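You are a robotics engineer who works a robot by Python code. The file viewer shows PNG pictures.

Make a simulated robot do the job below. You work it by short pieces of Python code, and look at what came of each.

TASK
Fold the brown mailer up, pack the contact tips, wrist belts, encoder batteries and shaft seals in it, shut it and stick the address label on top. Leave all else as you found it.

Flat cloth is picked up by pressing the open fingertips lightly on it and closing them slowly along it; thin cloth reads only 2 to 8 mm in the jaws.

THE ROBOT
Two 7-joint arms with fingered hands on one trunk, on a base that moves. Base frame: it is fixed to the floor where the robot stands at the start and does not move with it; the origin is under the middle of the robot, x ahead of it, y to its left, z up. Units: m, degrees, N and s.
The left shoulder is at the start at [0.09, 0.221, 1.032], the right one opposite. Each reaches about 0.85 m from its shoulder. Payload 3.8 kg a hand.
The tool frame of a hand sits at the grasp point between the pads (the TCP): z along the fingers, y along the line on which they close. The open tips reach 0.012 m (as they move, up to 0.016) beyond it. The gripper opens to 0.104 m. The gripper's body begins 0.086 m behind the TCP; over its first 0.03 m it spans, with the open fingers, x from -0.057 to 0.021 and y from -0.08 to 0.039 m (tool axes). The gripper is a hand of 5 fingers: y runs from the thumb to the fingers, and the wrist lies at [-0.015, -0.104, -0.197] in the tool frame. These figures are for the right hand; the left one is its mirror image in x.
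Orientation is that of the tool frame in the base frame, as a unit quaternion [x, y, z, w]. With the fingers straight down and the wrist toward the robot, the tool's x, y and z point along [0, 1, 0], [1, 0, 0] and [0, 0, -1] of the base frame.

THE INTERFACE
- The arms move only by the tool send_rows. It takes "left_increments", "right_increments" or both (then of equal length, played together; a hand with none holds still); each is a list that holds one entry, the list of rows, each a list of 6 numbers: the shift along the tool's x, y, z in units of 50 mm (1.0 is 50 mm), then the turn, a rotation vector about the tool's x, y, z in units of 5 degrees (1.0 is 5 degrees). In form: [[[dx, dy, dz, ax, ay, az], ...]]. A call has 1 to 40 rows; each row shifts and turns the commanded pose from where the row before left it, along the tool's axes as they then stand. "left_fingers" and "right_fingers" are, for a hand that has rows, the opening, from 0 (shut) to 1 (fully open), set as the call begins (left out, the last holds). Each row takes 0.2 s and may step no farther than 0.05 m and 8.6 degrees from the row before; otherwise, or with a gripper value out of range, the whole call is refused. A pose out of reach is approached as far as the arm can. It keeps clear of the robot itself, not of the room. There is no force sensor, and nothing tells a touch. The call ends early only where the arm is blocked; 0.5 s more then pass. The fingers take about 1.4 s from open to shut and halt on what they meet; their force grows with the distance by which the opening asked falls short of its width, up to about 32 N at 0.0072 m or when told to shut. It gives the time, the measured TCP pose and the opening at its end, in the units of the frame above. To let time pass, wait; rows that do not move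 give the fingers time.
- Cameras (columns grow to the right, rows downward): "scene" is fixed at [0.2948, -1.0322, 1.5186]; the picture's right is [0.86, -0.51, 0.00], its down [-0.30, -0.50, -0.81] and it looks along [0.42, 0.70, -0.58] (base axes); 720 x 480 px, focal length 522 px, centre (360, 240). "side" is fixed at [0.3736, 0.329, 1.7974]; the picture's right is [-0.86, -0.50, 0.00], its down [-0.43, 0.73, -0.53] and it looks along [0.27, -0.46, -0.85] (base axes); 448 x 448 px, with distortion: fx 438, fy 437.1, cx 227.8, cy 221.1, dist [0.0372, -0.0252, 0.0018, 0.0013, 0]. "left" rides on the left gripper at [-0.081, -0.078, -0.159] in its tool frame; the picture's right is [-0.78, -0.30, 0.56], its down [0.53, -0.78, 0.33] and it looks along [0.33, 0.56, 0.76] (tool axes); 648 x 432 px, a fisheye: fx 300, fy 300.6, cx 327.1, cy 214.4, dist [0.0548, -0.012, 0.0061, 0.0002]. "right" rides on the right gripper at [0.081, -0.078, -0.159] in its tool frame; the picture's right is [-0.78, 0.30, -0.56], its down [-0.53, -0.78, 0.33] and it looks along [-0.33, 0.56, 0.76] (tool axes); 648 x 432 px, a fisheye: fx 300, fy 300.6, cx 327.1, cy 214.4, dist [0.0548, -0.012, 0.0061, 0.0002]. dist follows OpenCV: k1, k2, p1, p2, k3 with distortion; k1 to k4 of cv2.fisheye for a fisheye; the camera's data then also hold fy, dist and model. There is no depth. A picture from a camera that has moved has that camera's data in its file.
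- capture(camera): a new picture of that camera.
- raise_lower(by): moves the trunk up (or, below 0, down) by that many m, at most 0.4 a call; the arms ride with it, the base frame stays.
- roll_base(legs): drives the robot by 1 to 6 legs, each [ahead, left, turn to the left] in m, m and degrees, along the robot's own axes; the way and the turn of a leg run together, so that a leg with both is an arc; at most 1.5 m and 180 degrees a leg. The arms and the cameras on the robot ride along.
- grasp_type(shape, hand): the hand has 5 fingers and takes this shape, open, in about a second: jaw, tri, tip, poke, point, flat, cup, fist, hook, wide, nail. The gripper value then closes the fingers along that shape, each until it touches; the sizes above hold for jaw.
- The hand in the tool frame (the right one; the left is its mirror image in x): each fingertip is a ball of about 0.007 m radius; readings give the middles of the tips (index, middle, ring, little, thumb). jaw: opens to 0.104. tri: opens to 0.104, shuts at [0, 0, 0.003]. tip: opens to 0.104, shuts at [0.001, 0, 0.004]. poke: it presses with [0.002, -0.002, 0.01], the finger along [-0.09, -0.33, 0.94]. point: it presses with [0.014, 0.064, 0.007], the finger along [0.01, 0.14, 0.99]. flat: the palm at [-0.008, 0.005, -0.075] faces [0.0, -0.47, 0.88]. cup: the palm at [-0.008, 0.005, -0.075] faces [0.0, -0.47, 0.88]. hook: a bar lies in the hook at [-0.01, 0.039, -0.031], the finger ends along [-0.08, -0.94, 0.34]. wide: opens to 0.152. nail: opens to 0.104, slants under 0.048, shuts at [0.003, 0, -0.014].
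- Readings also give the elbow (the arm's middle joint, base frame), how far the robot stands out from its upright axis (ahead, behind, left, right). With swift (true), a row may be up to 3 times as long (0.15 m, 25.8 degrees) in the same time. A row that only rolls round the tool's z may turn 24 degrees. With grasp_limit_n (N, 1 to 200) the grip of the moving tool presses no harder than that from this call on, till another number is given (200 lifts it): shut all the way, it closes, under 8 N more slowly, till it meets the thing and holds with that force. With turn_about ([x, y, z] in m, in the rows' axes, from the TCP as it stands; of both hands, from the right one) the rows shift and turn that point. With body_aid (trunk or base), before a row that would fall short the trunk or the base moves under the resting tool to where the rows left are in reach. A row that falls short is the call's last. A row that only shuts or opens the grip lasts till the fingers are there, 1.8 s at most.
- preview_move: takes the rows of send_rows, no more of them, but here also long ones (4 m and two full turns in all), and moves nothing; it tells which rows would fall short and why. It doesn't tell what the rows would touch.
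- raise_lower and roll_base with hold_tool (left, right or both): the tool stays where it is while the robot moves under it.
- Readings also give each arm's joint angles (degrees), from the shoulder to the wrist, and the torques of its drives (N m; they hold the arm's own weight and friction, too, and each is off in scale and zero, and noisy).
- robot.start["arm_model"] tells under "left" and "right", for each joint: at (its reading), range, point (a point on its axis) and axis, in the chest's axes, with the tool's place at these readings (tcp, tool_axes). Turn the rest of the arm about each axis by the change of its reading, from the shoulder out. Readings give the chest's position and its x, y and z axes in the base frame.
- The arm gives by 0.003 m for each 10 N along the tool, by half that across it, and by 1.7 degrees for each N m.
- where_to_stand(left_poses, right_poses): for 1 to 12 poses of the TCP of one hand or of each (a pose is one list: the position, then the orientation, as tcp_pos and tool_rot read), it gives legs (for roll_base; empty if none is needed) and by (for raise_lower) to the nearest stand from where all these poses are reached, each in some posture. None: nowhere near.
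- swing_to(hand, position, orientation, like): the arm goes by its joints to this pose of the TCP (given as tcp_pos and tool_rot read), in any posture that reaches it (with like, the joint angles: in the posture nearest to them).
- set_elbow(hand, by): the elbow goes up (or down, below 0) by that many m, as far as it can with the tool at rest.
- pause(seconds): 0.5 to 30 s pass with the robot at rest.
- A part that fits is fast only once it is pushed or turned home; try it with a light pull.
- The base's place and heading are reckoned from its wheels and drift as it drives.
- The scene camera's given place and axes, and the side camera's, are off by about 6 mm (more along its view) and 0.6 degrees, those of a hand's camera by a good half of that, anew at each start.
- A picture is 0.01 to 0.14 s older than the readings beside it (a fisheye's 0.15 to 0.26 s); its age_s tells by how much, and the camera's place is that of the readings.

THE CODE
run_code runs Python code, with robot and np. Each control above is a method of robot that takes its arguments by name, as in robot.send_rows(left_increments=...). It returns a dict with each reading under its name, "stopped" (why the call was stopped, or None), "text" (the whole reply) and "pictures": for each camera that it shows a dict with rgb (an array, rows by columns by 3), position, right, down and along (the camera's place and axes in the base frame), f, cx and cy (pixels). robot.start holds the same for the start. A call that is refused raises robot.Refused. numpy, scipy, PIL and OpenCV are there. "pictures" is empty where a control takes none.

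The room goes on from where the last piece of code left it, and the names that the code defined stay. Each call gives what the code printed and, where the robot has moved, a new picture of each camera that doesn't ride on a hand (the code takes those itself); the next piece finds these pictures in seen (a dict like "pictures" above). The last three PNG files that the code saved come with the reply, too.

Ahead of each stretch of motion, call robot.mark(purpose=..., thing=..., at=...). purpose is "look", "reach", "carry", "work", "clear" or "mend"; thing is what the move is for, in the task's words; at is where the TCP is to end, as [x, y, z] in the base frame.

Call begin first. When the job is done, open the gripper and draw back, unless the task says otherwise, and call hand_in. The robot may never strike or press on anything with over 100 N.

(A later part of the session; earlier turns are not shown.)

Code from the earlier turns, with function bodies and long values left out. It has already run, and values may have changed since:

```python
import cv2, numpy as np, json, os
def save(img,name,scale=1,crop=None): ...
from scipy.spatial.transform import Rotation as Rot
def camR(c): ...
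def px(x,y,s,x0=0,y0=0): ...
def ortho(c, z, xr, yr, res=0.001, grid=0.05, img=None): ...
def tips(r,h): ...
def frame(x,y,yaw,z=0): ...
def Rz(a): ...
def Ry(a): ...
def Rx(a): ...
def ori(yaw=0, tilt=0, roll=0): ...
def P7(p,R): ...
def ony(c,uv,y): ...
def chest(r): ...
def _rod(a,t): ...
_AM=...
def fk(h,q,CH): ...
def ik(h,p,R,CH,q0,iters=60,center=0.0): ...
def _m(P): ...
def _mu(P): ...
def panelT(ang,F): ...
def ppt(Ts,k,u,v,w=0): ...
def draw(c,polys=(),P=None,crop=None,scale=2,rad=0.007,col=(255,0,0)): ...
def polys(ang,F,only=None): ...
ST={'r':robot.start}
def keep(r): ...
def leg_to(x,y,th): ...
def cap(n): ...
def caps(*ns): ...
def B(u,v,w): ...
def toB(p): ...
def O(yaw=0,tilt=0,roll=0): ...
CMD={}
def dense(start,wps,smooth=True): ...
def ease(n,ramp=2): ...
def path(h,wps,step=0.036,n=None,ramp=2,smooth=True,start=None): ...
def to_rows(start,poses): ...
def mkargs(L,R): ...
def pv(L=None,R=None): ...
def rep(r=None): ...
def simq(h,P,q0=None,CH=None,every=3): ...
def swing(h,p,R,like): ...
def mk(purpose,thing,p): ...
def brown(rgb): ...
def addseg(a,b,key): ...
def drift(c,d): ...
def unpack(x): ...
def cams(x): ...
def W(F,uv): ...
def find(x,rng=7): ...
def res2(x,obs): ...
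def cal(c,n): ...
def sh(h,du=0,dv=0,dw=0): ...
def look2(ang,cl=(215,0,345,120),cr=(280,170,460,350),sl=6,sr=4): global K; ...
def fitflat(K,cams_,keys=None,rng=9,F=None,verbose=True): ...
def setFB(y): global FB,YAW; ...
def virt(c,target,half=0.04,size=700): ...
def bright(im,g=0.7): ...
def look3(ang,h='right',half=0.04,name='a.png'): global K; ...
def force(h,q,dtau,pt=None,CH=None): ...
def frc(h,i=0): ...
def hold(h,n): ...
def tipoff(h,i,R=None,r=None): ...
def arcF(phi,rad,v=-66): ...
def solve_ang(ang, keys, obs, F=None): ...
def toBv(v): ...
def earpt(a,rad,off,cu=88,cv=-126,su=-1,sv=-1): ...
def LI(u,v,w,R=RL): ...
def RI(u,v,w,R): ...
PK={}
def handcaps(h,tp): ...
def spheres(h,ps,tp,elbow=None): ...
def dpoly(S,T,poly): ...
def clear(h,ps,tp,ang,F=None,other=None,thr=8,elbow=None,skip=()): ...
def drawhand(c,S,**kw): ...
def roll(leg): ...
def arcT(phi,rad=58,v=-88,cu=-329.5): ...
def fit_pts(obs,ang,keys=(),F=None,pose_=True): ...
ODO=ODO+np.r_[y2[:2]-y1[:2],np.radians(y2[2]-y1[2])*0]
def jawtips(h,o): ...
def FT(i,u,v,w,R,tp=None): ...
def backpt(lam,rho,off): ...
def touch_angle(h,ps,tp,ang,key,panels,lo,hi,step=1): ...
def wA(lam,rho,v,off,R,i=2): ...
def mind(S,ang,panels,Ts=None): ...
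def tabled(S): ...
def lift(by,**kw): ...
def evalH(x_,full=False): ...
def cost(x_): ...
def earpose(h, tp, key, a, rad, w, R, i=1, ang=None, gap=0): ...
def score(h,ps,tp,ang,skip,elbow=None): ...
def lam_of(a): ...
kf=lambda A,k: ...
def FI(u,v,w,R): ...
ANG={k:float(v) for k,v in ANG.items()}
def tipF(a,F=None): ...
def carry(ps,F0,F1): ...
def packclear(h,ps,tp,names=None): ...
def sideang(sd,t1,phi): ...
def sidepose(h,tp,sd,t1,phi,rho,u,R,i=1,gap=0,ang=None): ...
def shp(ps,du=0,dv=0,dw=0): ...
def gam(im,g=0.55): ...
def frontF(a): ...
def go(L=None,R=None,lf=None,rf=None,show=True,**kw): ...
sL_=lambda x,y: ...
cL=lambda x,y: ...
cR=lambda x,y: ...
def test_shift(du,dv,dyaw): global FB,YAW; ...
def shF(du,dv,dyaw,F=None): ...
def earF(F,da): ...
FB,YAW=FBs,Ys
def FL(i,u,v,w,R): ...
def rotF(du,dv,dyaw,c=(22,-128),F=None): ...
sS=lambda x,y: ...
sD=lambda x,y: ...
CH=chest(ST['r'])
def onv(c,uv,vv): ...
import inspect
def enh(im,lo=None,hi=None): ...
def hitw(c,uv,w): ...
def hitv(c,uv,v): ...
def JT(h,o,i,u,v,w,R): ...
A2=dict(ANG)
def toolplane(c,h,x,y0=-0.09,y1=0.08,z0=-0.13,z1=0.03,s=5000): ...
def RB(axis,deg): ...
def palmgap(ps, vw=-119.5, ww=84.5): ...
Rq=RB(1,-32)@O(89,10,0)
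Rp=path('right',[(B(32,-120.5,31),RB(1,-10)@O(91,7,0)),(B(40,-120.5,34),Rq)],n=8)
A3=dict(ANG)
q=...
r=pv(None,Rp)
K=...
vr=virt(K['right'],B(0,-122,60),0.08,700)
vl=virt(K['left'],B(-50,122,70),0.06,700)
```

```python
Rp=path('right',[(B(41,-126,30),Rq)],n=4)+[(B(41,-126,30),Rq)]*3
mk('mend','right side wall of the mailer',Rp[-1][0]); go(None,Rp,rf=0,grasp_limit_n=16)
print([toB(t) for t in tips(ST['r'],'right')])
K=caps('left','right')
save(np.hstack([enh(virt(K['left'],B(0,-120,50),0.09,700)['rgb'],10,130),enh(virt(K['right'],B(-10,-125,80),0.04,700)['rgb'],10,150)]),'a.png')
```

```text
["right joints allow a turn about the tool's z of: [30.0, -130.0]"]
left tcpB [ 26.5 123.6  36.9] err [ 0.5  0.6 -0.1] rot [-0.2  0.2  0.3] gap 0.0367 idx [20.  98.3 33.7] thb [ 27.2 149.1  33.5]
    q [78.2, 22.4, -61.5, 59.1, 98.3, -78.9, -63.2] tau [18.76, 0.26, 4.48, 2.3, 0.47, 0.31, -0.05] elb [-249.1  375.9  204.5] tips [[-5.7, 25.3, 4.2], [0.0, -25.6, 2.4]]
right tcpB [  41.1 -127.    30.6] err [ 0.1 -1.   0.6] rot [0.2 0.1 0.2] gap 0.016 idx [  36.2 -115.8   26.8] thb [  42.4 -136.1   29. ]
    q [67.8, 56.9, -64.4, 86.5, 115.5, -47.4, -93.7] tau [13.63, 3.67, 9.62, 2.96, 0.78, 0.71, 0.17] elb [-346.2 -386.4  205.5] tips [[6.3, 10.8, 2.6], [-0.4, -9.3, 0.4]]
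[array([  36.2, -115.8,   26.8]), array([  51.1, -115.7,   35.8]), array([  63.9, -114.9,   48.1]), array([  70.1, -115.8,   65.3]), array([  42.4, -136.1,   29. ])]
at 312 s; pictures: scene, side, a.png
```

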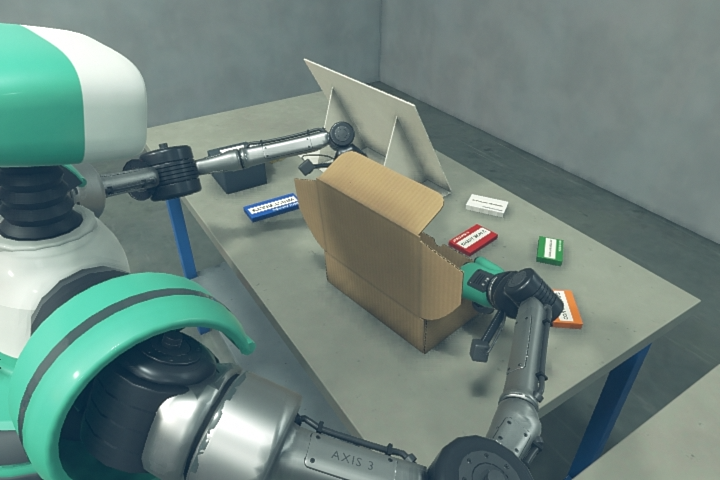

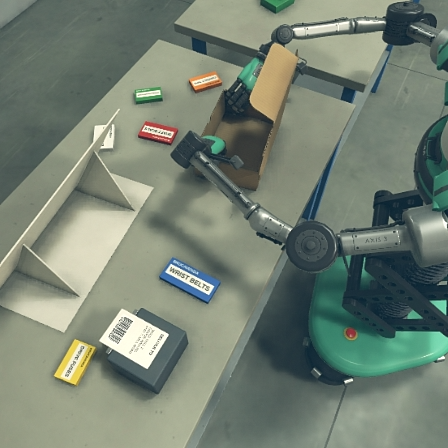

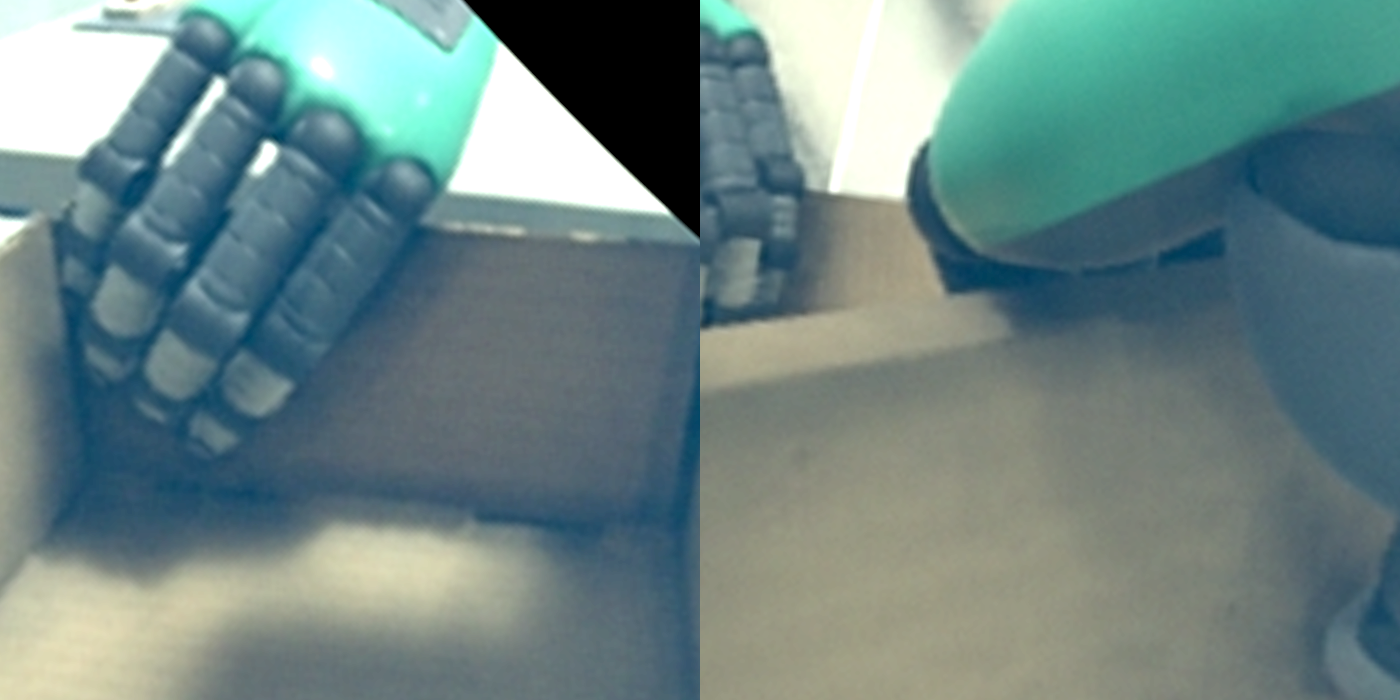

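```python
Rp=path('right',[(B(41,-126,17),Rq)],n=5)
mk('mend','right side wall of the mailer',Rp[-1][0]); go(None,Rp)
print([toB(t) for t in tips(ST['r'],'right')])
K=caps('left','right')
save(np.hstack([enh(virt(K['left'],B(0,-120,50),0.09,700)['rgb'],10,130),enh(virt(K['right'],B(-10,-125,80),0.04,700)['rgb'],10,150)]),'a.png')
vr=virt(K['right'],B(-10,-125,80),0.04,700)
```

```text
["right joints allow a turn about the tool's z of: [30.0, -130.0]"]
left tcpB [ 24.5 124.6  38.5] err [-1.5  1.6  1.5] rot [-0.2  0.2  0.3] gap 0.0367 idx [18.  99.3 35.3] thb [ 25.2 150.   35.1]
    q [78.2, 22.4, -61.5, 59.1, 98.3, -78.9, -63.2] tau [19.45, 0.42, 4.53, 2.65, 0.52, 0.25, -0.05] elb [-249.1  375.9  204.5] tips [[-5.7, 25.3, 4.2], [0.0, -25.6, 2.4]]
right tcpB [  41.2 -126.8   26.1] err [ 0.2 -0.8  9.1] rot [ 0.2 -0.3  0.2] gap 0.0119 idx [  37.1 -116.6   23.4] thb [  43.4 -135.8   23.9]
    q [67.1, 56.5, -64.1, 85.9, 115.5, -47.1, -94.6] tau [6.63, 3.87, 3.36, 1.95, -0.11, -0.43, 0.23] elb [-345.2 -387.   202.4] tips [[5.1, 10.0, 1.9], [-0.8, -9.3, 1.4]]
[array([  37.1, -116.6,   23.4]), array([  52. , -117.7,   31.3]), array([  64.3, -117.6,   42.7]), array([  70.7, -118.3,   60.5]), array([  43.4, -135.8,   23.9])]
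at 313 s; pictures: scene, side, a.png
```

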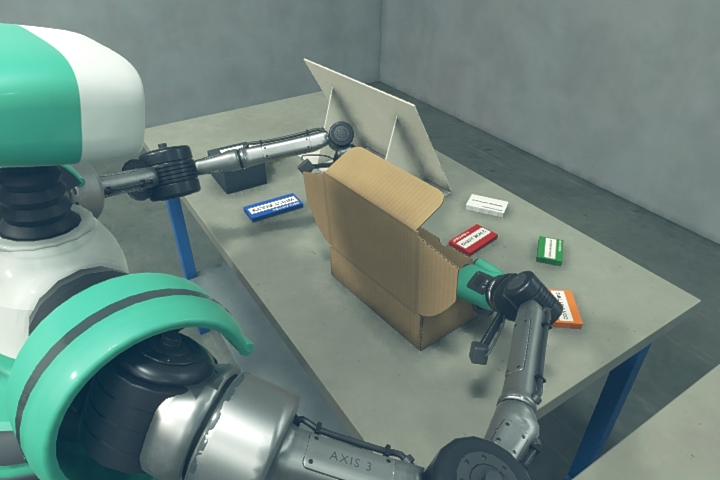

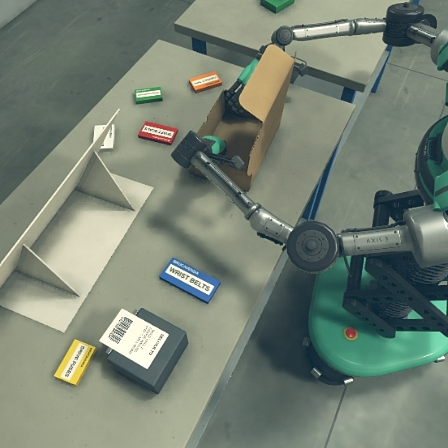

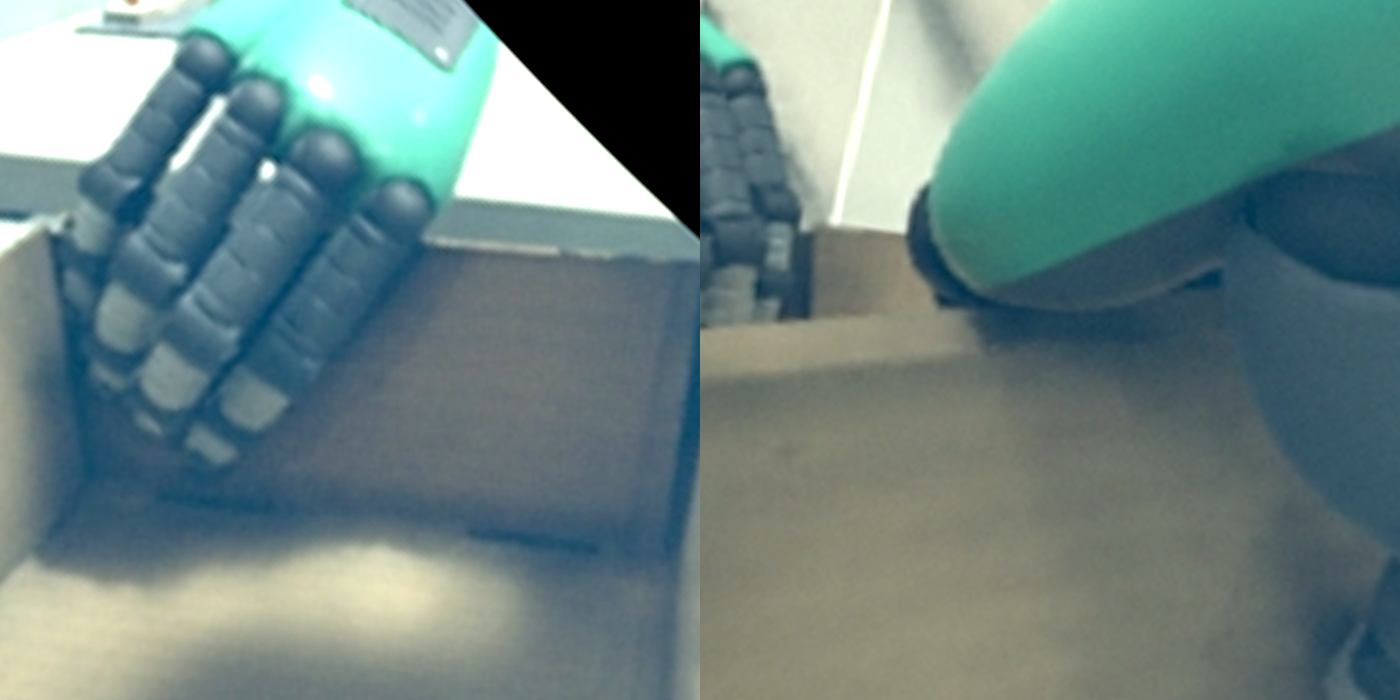

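```python
vb=virt(K['right'],B(-10,-125,30),0.10,700)
save(np.hstack([enh(vb['rgb'],10,170),enh(virt(K['left'],B(-50,122,50),0.08,700)['rgb'][:,::-1],10,150)]),'a.png')
for uv in [(50,372),(250,350)]: print('outer',hitv(vr,uv,-128))
for uv in [(50,322),(250,308)]: print('inner',hitv(vr,uv,-119))
save(enh(virt(K['left'],B(-20,-115,10),0.06,900)['rgb'],15,100),'b.png')
```

```text
outer [ -49.3 -128.    82.3]
outer [ -26.4 -128.    82. ]
inner [ -44.4 -119.    85.6]
inner [ -19.7 -119.    85.1]
at 313 s; pictures: a.png, b.png
```

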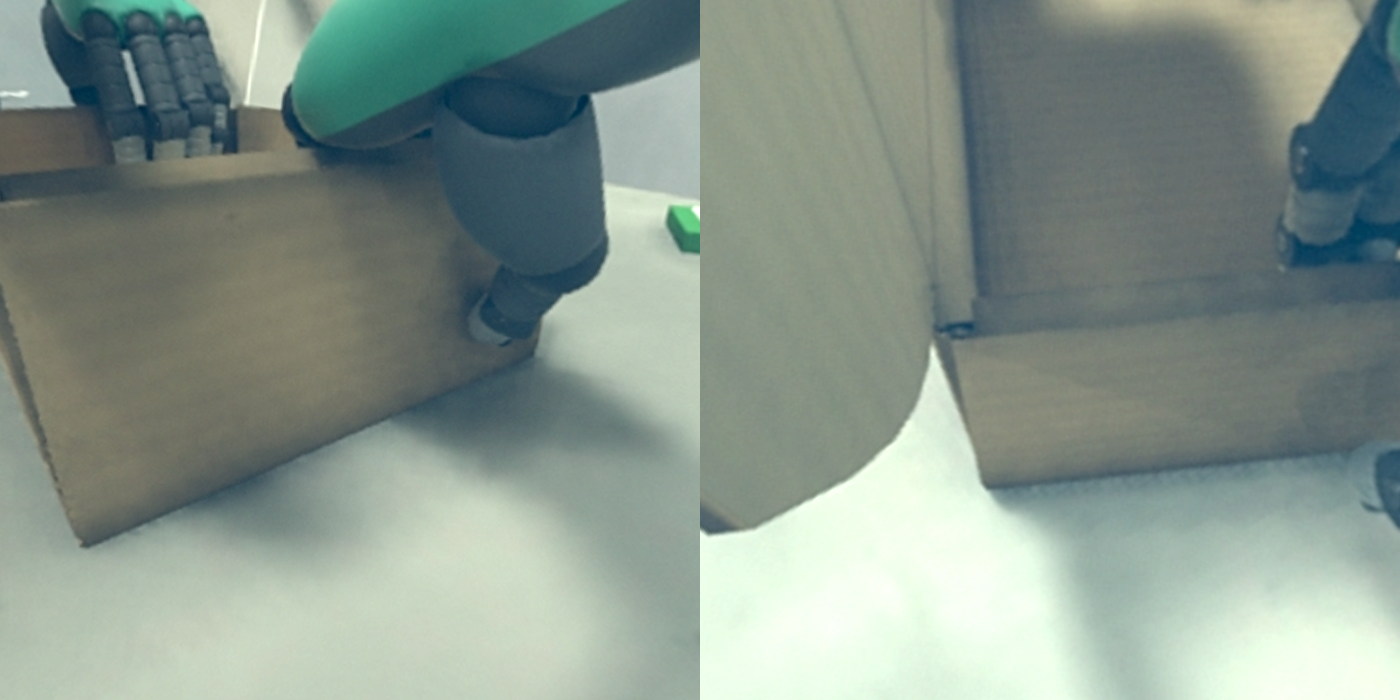

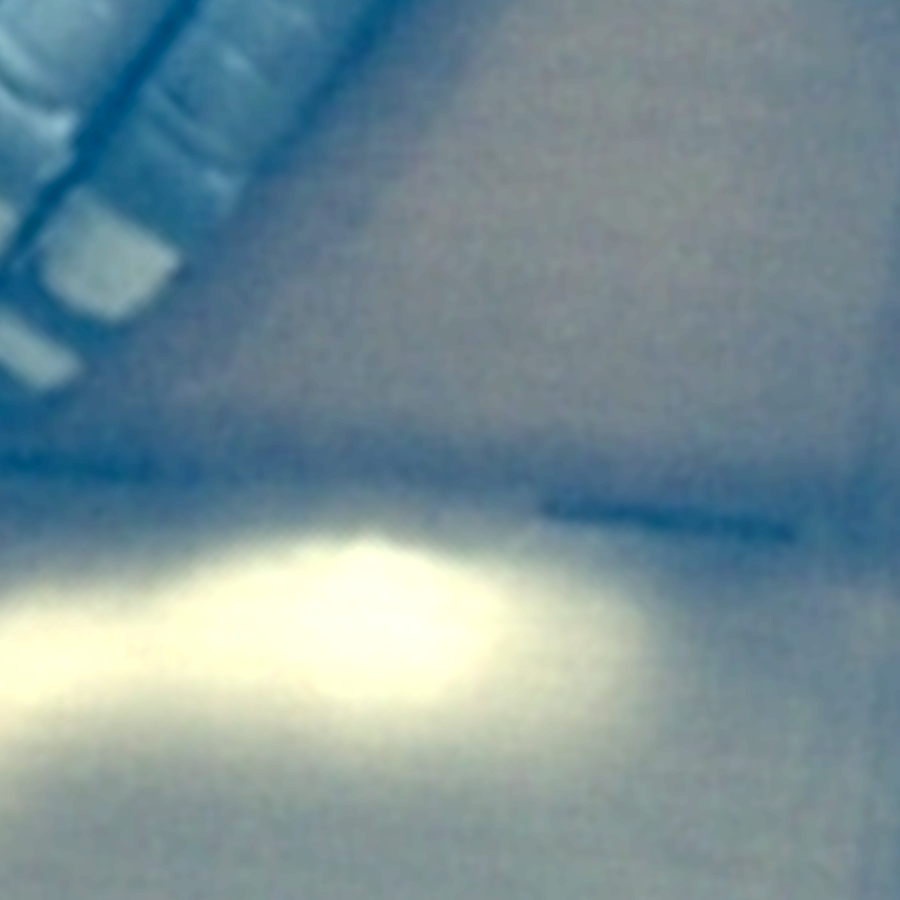

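```python
def lookR():
    global K,vr
    K=caps('left','right'); vr=virt(K['right'],B(-10,-125,80),0.04,700)
    save(np.hstack([enh(virt(K['left'],B(0,-120,40),0.09,700)['rgb'],10,120),enh(vr['rgb'],10,150)]),'a.png')
    print([toB(t) for t in tips(ST['r'],'right')])
Rp=path('right',[(B(41,-126,11.5),Rq)],n=3)
mk('mend','right side wall of the mailer',Rp[-1][0]); go(None,Rp)
lookR()
```

```text
["right joints allow a turn about the tool's z of: [30.0, -130.0]"]
left tcpB [ 23.8 123.2  37.6] err [-2.2  0.2  0.6] rot [-0.2  0.2  0.3] gap 0.0367 idx [17.4 97.9 34.4] thb [ 24.6 148.6  34.2]
    q [78.2, 22.4, -61.5, 59.1, 98.3, -78.9, -63.2] tau [19.01, 0.4, 4.4, 2.16, 0.49, 0.3, 0.03] elb [-249.1  375.9  204.5] tips [[-5.7, 25.3, 4.2], [0.0, -25.6, 2.4]]
right tcpB [  41.3 -127.5   25.7] err [ 0.3 -1.5 14.2] rot [ 0.4 -0.4  0. ] gap 0.012 idx [  37.2 -117.2   23. ] thb [  43.4 -136.4   23.4]
    q [66.7, 56.4, -64.0, 85.8, 115.6, -46.8, -94.8] tau [2.95, 2.81, -0.17, 0.88, -0.72, -1.16, 0.24] elb [-345.2 -386.5  197. ] tips [[5.1, 10.0, 1.9], [-0.8, -9.3, 1.4]]
[array([  37.2, -117.2,   23. ]), array([  52.1, -118.4,   30.9]), array([  64.3, -118.3,   42.4]), array([  70.7, -119.2,   60.2]), array([  43.4, -136.4,   23.4])]
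at 314 s; pictures: scene, side, a.png
```

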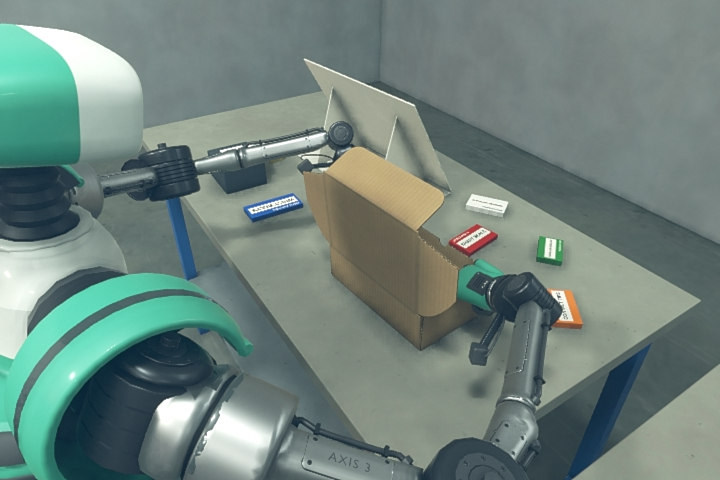

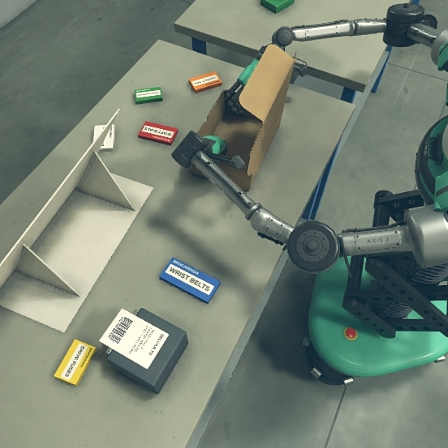

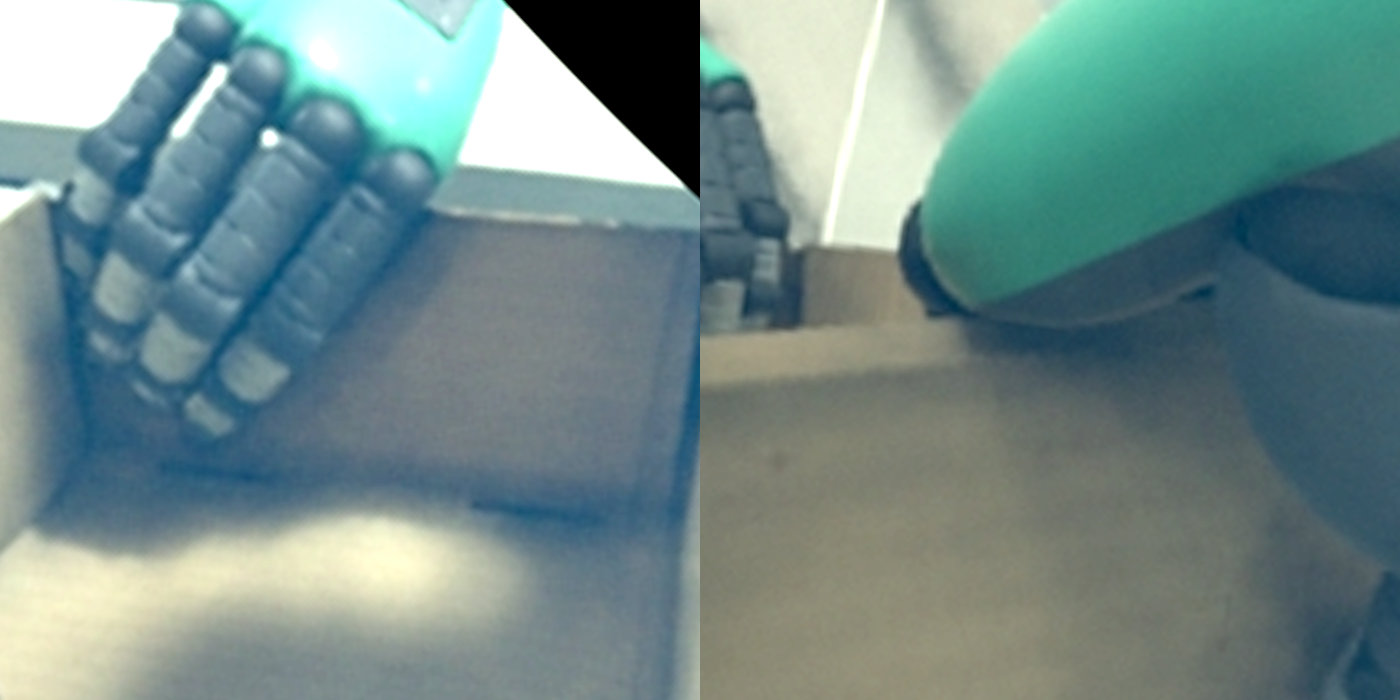

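```python
mk('mend','right side wall of the mailer',CMD['right'][0]); go(None,[CMD['right']]*3,rf=0.2)
lookR()
```

```text
["right joints allow a turn about the tool's z of: [30.0, -130.0]"]
left tcpB [ 25.9 123.9  38.2] err [-0.1  0.9  1.2] rot [-0.2  0.2  0.3] gap 0.0367 idx [19.4 98.7 35. ] thb [ 26.6 149.4  34.8]
    q [78.2, 22.4, -61.5, 59.1, 98.3, -78.9, -63.2] tau [18.99, 0.5, 4.16, 2.09, 0.44, 0.29, -0.04] elb [-249.1  375.9  204.5] tips [[-5.7, 25.3, 4.2], [0.0, -25.6, 2.4]]
right tcpB [  40.2 -125.7   21.8] err [-0.8  0.3 10.3] rot [ 0.6  0.9 -0.2] gap 0.0202 idx [  36.7 -110.1   19. ] thb [  42.6 -139.    19.4]
    q [66.7, 56.0, -64.2, 85.1, 115.9, -47.4, -94.3] tau [6.13, 4.38, 2.67, 0.71, -1.02, -0.27, -0.31] elb [-345.5 -384.3  203.4] tips [[4.9, 15.1, 3.3], [-1.1, -13.6, 0.8]]
[array([  36.7, -110.1,   19. ]), array([  50.8, -111.6,   27.1]), array([  63.8, -112.9,   38.6]), array([  70.2, -114.2,   56.6]), array([  42.6, -139. ,   19.4])]
at 316 s; pictures: scene, side, a.png
```

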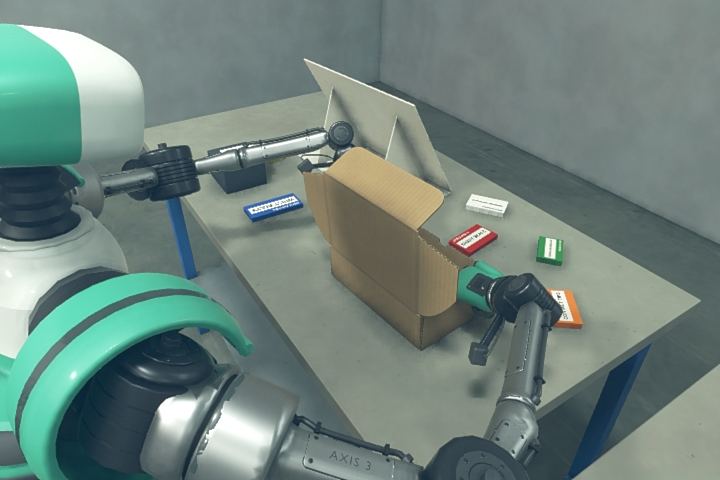

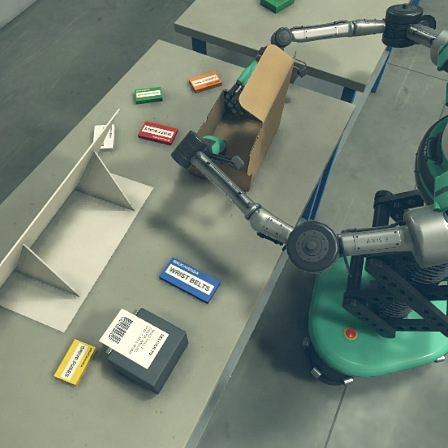

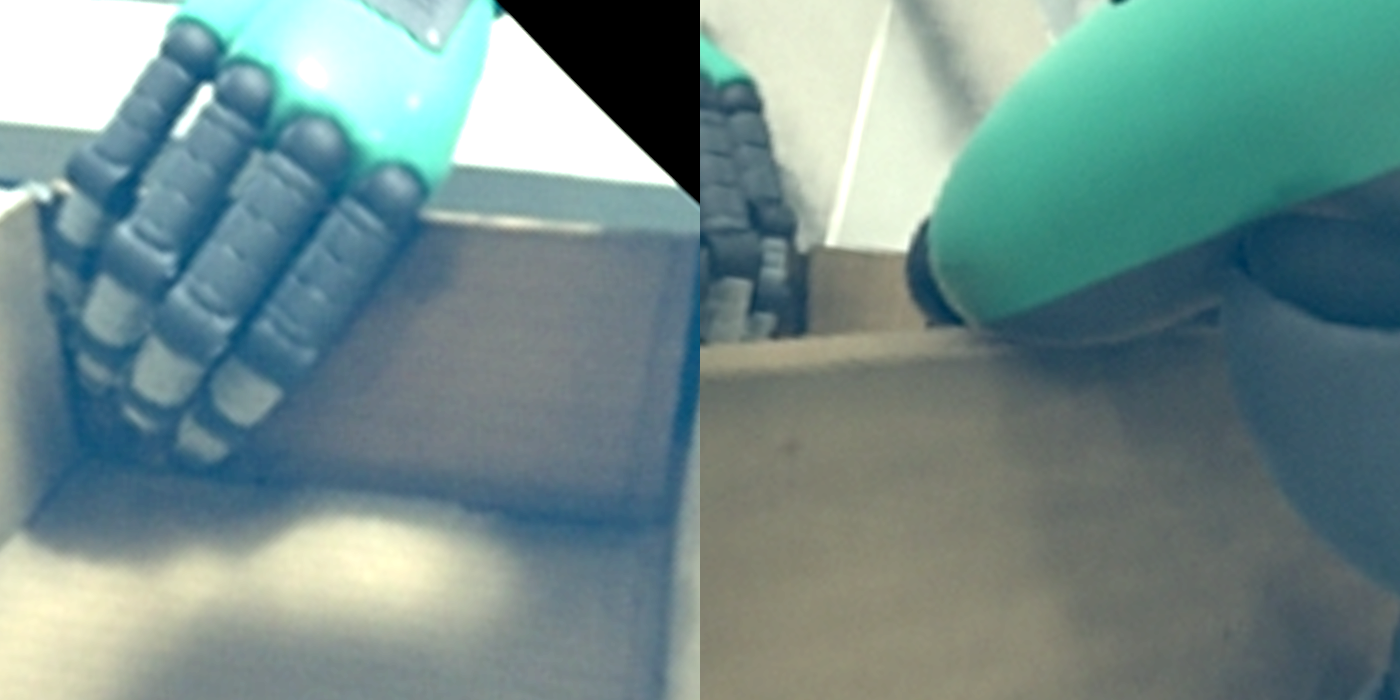

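```python
mk('work','right side wall of the mailer',CMD['right'][0]); keep(robot.pause(seconds=3))
Rp=[CMD['right']]*2+path('right',[(B(40,-125,36),Rq)],n=5)
mk('clear','right side wall of the mailer',Rp[-1][0]); go(None,Rp,rf=0.5,grasp_limit_n=200)
lookR()
```

```text
["right joints allow a turn about the tool's z of: [30.0, -130.0]"]
left tcpB [ 26.8 124.   36.2] err [ 0.8  1.  -0.8] rot [-0.2  0.2  0.3] gap 0.0367 idx [20.3 98.8 33. ] thb [ 27.5 149.5  32.8]
    q [78.3, 22.5, -61.5, 59.2, 98.3, -78.9, -63.2] tau [18.38, 0.43, 4.16, 1.73, 0.51, 0.34, 0.0] elb [-249.1  375.9  204.5] tips [[-5.7, 25.3, 4.2], [0.0, -25.6, 2.4]]
right tcpB [  40.1 -126.6   36.6] err [ 0.1 -1.6  0.6] rot [ 0.1  0.  -0. ] gap 0.0524 idx [ 35.1 -93.1  35.8] thb [  44.4 -159.6   28. ]
    q [67.7, 57.2, -63.5, 87.4, 114.6, -47.8, -92.3] tau [13.41, 3.67, 9.2, 2.96, 0.68, 0.68, 0.19] elb [-346.6 -389.8  205.6] tips [[5.3, 33.2, 3.9], [0.3, -34.2, 3.6]]
[array([ 35.1, -93.1,  35.8]), array([ 49.2, -94. ,  45.9]), array([ 61.5, -94. ,  56.8]), array([ 67.1, -95.1,  75.1]), array([  44.4, -159.6,   28. ])]
at 321 s; pictures: scene, side, a.png
```

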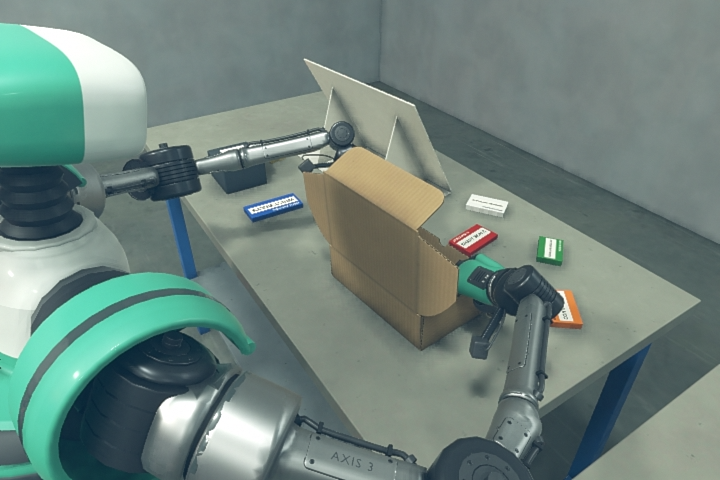

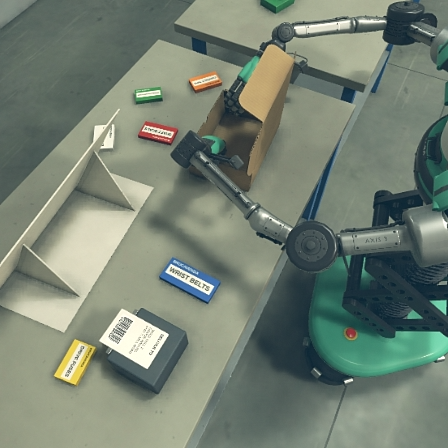

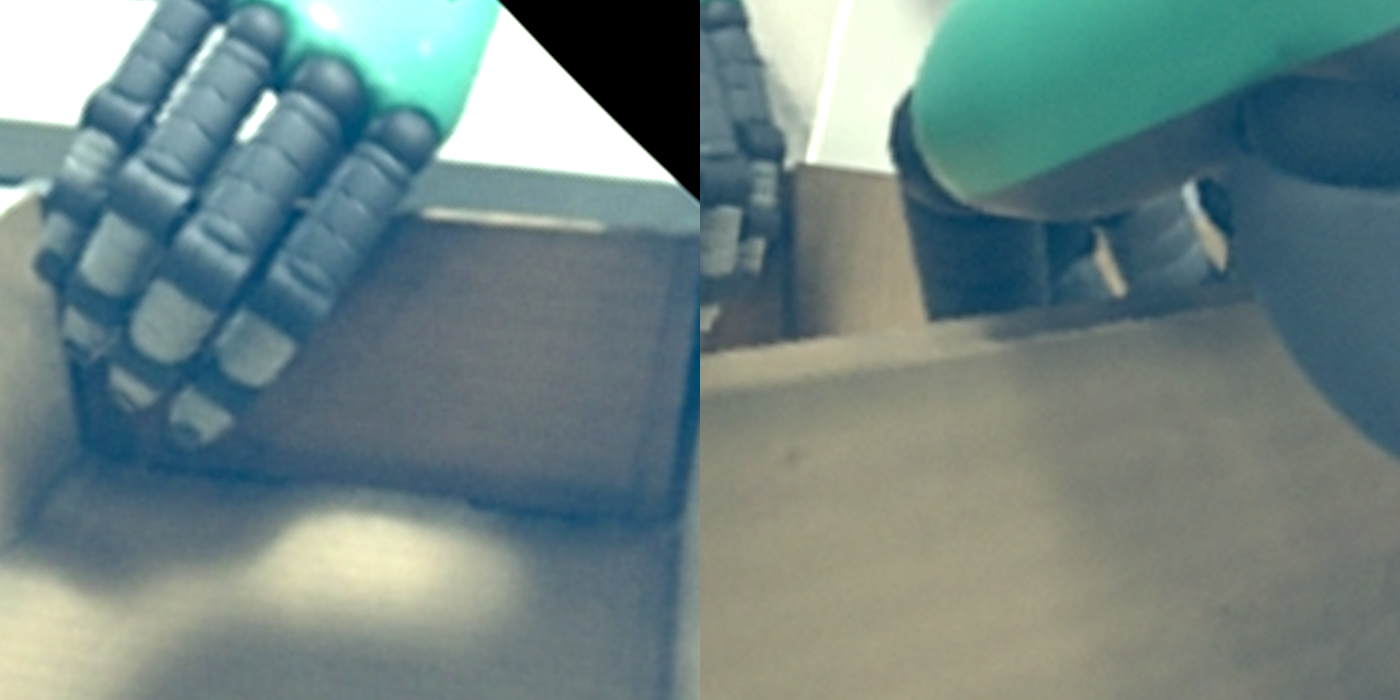

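```python
K=caps('scene','side','left','right')
ANG.update(sideang(-1,90,270))
vb=virt(K['right'],B(-10,-125,30),0.10,700); vl=virt(K['left'],B(-30,122,40),0.09,700)
save(np.hstack([enh(vb['rgb'],10,170),enh(vl['rgb'],10,170)]),'a.png')
save(np.hstack([draw(K['scene'],polys(ANG,FB),crop=(280,130,520,370),scale=4),draw(K['side'],polys(ANG,FB),crop=(160,35,320,195),scale=6)]),'b.png')
print(PK); print(ODO)
```

```text
{'red': array([[ 1.0242, -0.3115,  0.8717],
       [ 1.036 , -0.3651,  0.8716],
       [ 0.9376, -0.3867,  0.8744],
       [ 0.9264, -0.3347,  0.8721]]), 'orange': array([[ 0.9818, -0.5463,  0.8719],
       [ 1.0248, -0.576 ,  0.8744],
       [ 0.9719, -0.6506,  0.8751],
       [ 0.9259, -0.619 ,  0.8755]]), 'green': array([[ 1.11  , -0.4183,  0.8737],
       [ 1.1424, -0.4541,  0.8747],
       [ 1.0791, -0.5058,  0.8751],
       [ 1.0475, -0.4707,  0.8734]]), 'white': array([[ 1.0966, -0.2055,  0.8763],
       [ 1.1522, -0.276 ,  0.873 ],
       [ 1.1058, -0.3083,  0.8748],
       [ 1.0539, -0.2365,  0.8747]]), 'blue': array([[ 0.7327, -0.0066,  0.8696],
       [ 0.7189, -0.0604,  0.8757],
       [ 0.5929, -0.0363,  0.8783],
       [ 0.6051,  0.0173,  0.874 ]])}
[ 0.0021 -0.0042 -0.0014]
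at 321 s; pictures: a.png, b.png
```

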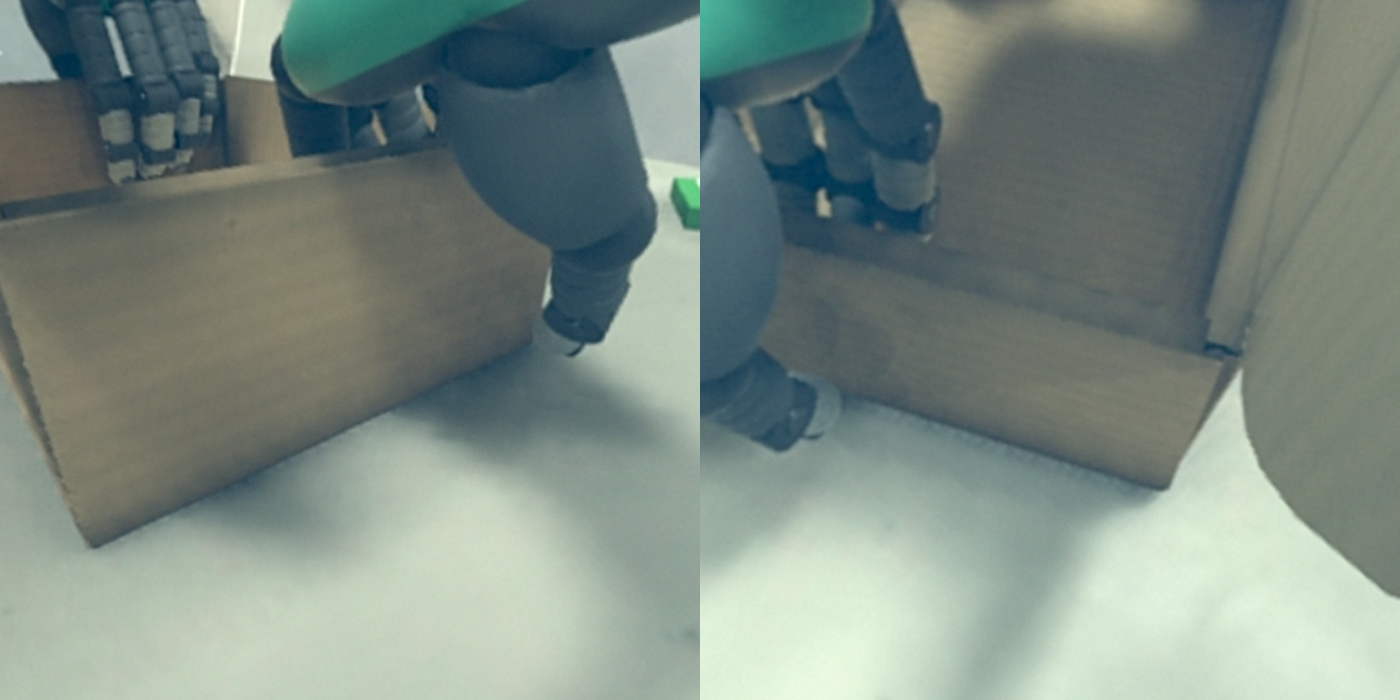

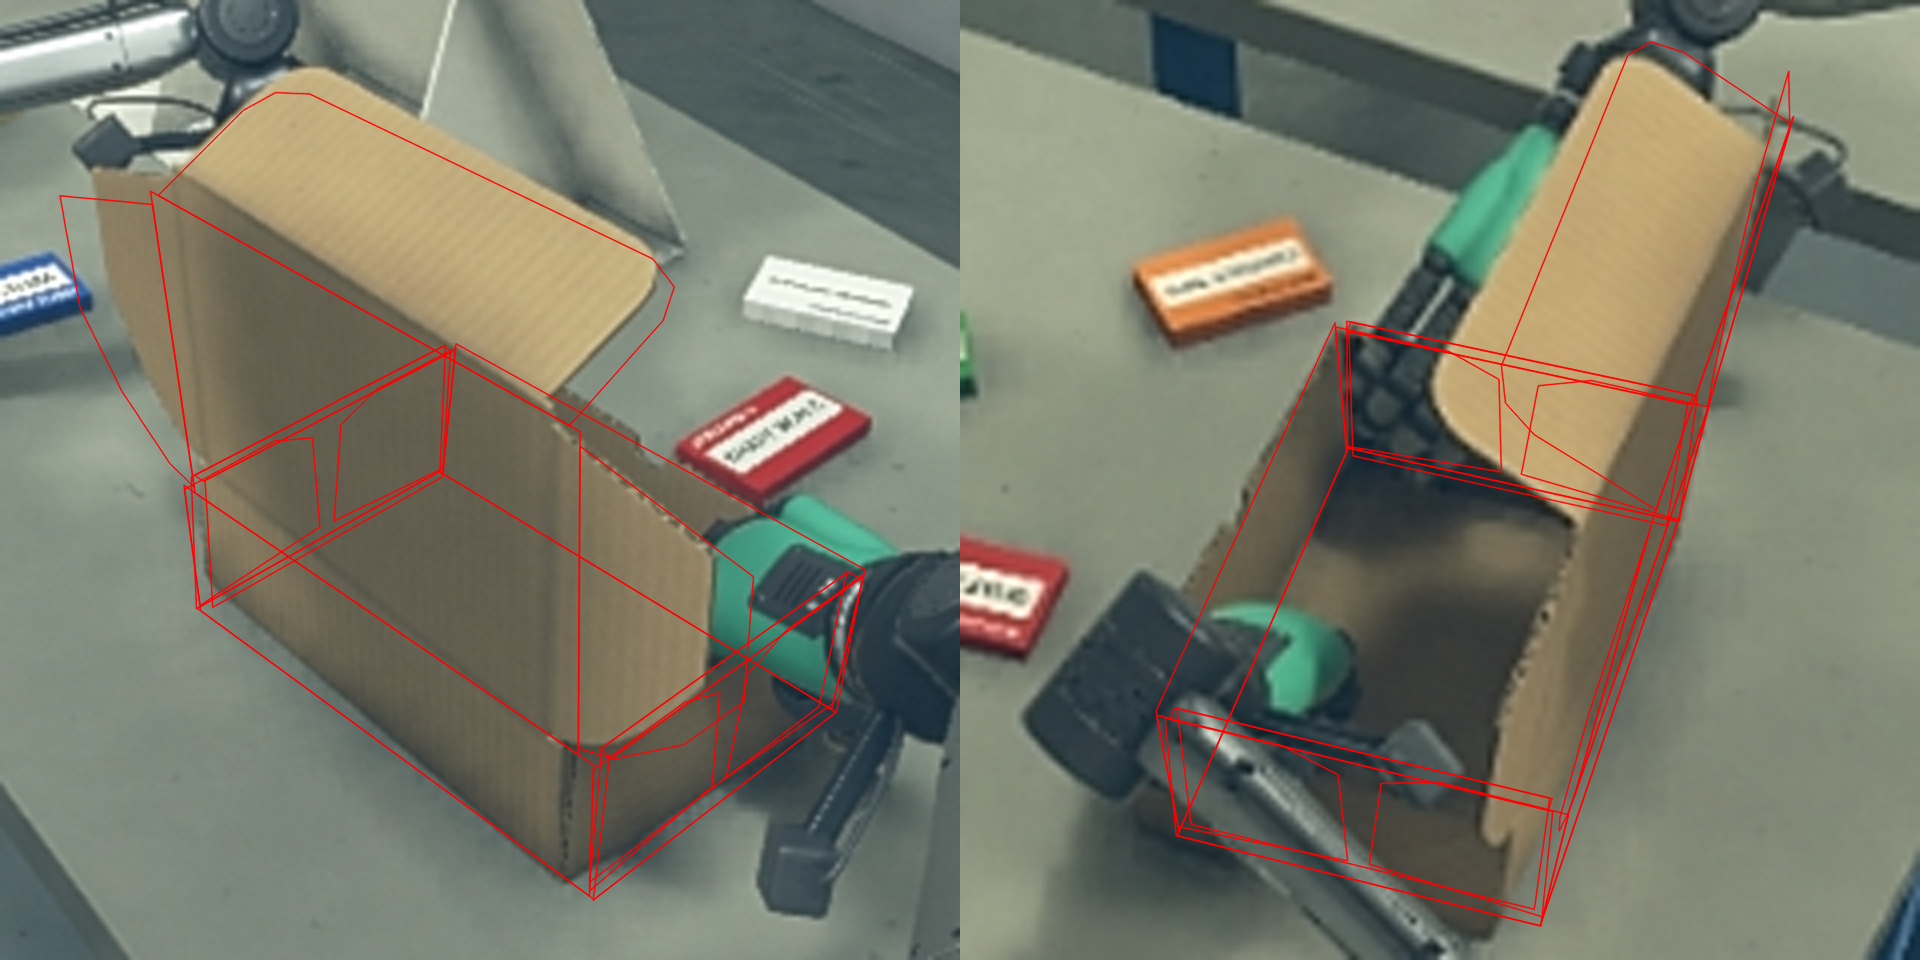

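```python
print(hitw(vb,(94,548),-2),hitw(vb,(532,343),-2),hitw(vl,(468,489),-2),hitw(vl,(160,400),-2))
S=lambda x,y:px(x,y,4,280,130); D=lambda x,y:px(x-960,y,6,160,35)
print(hitw(K['scene'],S(565,880),-2),hitw(K['side'],D(1488,940),-2),hitw(K['scene'],S(208,587),-2))
obs=[(vb,'base',-85,-130,(94,545)),(vb,'base',85,-130,(532,341)),(vl,'base',-85,130,(468,487)),
     (K['scene'],'base',-85,-130,S(565,876)),(K['side'],'base',-85,130,D(1488,938)),
     (K['scene'],'wR',-298,-188,S(711,549)),(K['scene'],'wR',-237,-188,S(706,686)),(K['scene'],'wL',-298,188,S(93,169)),
     (K['scene'],'lid',-329.5,-116,S(550,400)),(K['side'],'lid',-329.5,116,D(1575,522)),(K['side'],'lid',-329.5,-116,D(1768,148)),
     (K['scene'],'tuck',-396,-107,S(656,268)),(K['side'],'tuck',-396,107,D(1440,410)),(K['side'],'tuck',-396,-107,D(1628,55))]
y,an=fit_pts(obs,ANG,('lid','wR','wL','tuck'))
```

```text
[ -86.2 -114.3   -2. ] [  85.6 -129.1   -2. ] [-68.9 136.1  -2. ] [ 29.2 130.1  -2. ]
[ -83.9 -112.2   -2. ] [-64.7 141.5  -2. ] [-68.5 139.   -2. ]
[ 0.7632 -0.4093  8.5757  0.7366  7.578   1.5671 68.362 ] [ 4.6  9.4  1.4  1.3 -3.7 13.2  2.1  3.2  1.4 -0.1  2.8  3.5  1.4  1.2 -0.3 -0.7  1.9  2.   2.4  0.4  1.1 -2.2  2.4  1.1  0.8 -1.   0.8 -0.8]
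at 321 s; pictures: none, as the robot has not moved
```

```python
c=B(7.5,5,0); print(c); setFB([c[0],c[1],8.4]); ANG.update(lid=0.7,wR=7.5,wL=1.5,tuck=68.5)
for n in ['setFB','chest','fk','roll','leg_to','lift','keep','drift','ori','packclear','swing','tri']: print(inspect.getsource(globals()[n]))
r=ST['r']
for k in ['chest position','chest axes','stands out','robot x, y, heading','trunk travel left (down, up)']: print(k,r[k],robot.start.get(k))
print(_AM['right']['rng'].T,_AM['left']['rng'].T)
for h in('left','right'): print(fk(h,r[h+'_joint angles'],CH)[2].round(3))
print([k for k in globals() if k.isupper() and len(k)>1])
im=[ortho(K[n],0.873,(0.88,1.18),(-0.68,-0.18),res=0.0005) for n in('side','scene')]
save(np.vstack(im),'a.png')
im=[ortho(K[n],0.873,(0.55,0.78),(-0.10,0.10),res=0.0004) for n in('side','scene')]
save(np.hstack(im),'b.png')
```

```text
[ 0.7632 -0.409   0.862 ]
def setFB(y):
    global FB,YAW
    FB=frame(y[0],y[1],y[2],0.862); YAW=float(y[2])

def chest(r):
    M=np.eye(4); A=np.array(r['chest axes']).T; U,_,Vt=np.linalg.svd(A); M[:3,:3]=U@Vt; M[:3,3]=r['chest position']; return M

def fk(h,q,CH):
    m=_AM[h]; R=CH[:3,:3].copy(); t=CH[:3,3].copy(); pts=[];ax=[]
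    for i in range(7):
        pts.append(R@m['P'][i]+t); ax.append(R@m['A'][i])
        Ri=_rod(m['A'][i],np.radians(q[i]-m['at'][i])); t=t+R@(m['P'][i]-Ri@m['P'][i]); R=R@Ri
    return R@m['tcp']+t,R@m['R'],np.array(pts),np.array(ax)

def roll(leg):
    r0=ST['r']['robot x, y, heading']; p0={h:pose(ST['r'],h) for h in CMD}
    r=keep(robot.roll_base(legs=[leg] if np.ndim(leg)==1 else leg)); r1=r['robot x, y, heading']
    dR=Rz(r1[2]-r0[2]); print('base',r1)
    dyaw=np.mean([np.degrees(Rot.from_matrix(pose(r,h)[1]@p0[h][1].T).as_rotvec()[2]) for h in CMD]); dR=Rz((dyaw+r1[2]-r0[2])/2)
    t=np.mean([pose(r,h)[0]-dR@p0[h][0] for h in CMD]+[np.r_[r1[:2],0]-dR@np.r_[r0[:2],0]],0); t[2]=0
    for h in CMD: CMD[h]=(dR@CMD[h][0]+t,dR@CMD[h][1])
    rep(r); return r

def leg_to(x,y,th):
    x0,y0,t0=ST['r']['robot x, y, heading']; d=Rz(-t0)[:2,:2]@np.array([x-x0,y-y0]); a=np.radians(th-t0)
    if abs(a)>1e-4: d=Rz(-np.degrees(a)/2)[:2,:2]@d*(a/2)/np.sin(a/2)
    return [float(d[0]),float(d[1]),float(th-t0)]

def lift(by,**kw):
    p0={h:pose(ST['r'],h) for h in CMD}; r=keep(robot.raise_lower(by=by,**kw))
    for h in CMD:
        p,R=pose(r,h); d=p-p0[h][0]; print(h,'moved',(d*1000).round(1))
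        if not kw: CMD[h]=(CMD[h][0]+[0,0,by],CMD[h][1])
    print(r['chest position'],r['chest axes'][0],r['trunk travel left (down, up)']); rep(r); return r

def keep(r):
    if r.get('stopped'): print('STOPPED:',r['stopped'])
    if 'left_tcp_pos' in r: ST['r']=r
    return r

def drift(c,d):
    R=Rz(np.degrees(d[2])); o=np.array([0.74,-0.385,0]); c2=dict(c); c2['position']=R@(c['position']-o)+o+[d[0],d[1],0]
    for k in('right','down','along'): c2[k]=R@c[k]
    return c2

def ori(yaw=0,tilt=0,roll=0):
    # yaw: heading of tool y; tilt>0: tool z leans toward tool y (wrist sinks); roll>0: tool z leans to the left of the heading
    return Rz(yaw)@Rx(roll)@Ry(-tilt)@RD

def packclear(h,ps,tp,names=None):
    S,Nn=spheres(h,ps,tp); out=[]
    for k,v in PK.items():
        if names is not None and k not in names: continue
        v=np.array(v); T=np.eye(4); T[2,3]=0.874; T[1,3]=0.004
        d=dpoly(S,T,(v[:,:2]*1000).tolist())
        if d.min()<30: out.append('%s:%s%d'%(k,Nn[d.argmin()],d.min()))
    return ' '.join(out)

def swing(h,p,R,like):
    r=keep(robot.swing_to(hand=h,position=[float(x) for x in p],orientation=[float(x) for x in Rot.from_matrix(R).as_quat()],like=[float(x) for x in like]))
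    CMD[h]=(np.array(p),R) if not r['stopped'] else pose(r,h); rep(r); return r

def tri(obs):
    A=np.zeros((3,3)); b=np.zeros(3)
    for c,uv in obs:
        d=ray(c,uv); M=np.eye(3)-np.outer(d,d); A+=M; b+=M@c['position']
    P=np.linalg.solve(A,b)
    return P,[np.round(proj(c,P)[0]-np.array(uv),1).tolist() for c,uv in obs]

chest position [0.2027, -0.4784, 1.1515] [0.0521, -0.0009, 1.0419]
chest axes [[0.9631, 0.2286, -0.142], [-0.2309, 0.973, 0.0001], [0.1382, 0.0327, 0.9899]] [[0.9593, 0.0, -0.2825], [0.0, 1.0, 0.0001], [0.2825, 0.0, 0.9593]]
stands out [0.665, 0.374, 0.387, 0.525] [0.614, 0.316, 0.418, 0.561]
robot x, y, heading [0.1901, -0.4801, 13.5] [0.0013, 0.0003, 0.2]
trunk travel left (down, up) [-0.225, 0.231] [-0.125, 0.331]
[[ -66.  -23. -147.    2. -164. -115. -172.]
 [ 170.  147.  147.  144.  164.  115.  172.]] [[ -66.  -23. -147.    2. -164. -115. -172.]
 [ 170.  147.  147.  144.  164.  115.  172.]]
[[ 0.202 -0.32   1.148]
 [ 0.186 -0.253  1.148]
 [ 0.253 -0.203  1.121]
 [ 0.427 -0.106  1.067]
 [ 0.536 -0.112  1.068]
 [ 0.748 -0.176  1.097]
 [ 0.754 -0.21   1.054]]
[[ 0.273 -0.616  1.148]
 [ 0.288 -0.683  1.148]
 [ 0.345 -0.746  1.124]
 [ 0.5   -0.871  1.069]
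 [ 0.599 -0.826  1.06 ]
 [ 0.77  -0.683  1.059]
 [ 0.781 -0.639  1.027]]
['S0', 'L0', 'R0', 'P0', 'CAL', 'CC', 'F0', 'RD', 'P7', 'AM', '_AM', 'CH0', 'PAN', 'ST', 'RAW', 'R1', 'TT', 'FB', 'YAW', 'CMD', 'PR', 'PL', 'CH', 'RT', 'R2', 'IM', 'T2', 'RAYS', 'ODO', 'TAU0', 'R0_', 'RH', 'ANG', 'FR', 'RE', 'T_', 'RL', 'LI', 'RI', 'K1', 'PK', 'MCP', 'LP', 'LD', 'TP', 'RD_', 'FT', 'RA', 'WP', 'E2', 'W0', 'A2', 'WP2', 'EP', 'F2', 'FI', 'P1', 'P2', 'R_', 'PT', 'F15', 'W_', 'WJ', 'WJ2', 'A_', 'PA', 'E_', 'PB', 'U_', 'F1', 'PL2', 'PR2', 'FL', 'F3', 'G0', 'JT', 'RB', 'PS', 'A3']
at 321 s; pictures: a.png, b.png
```

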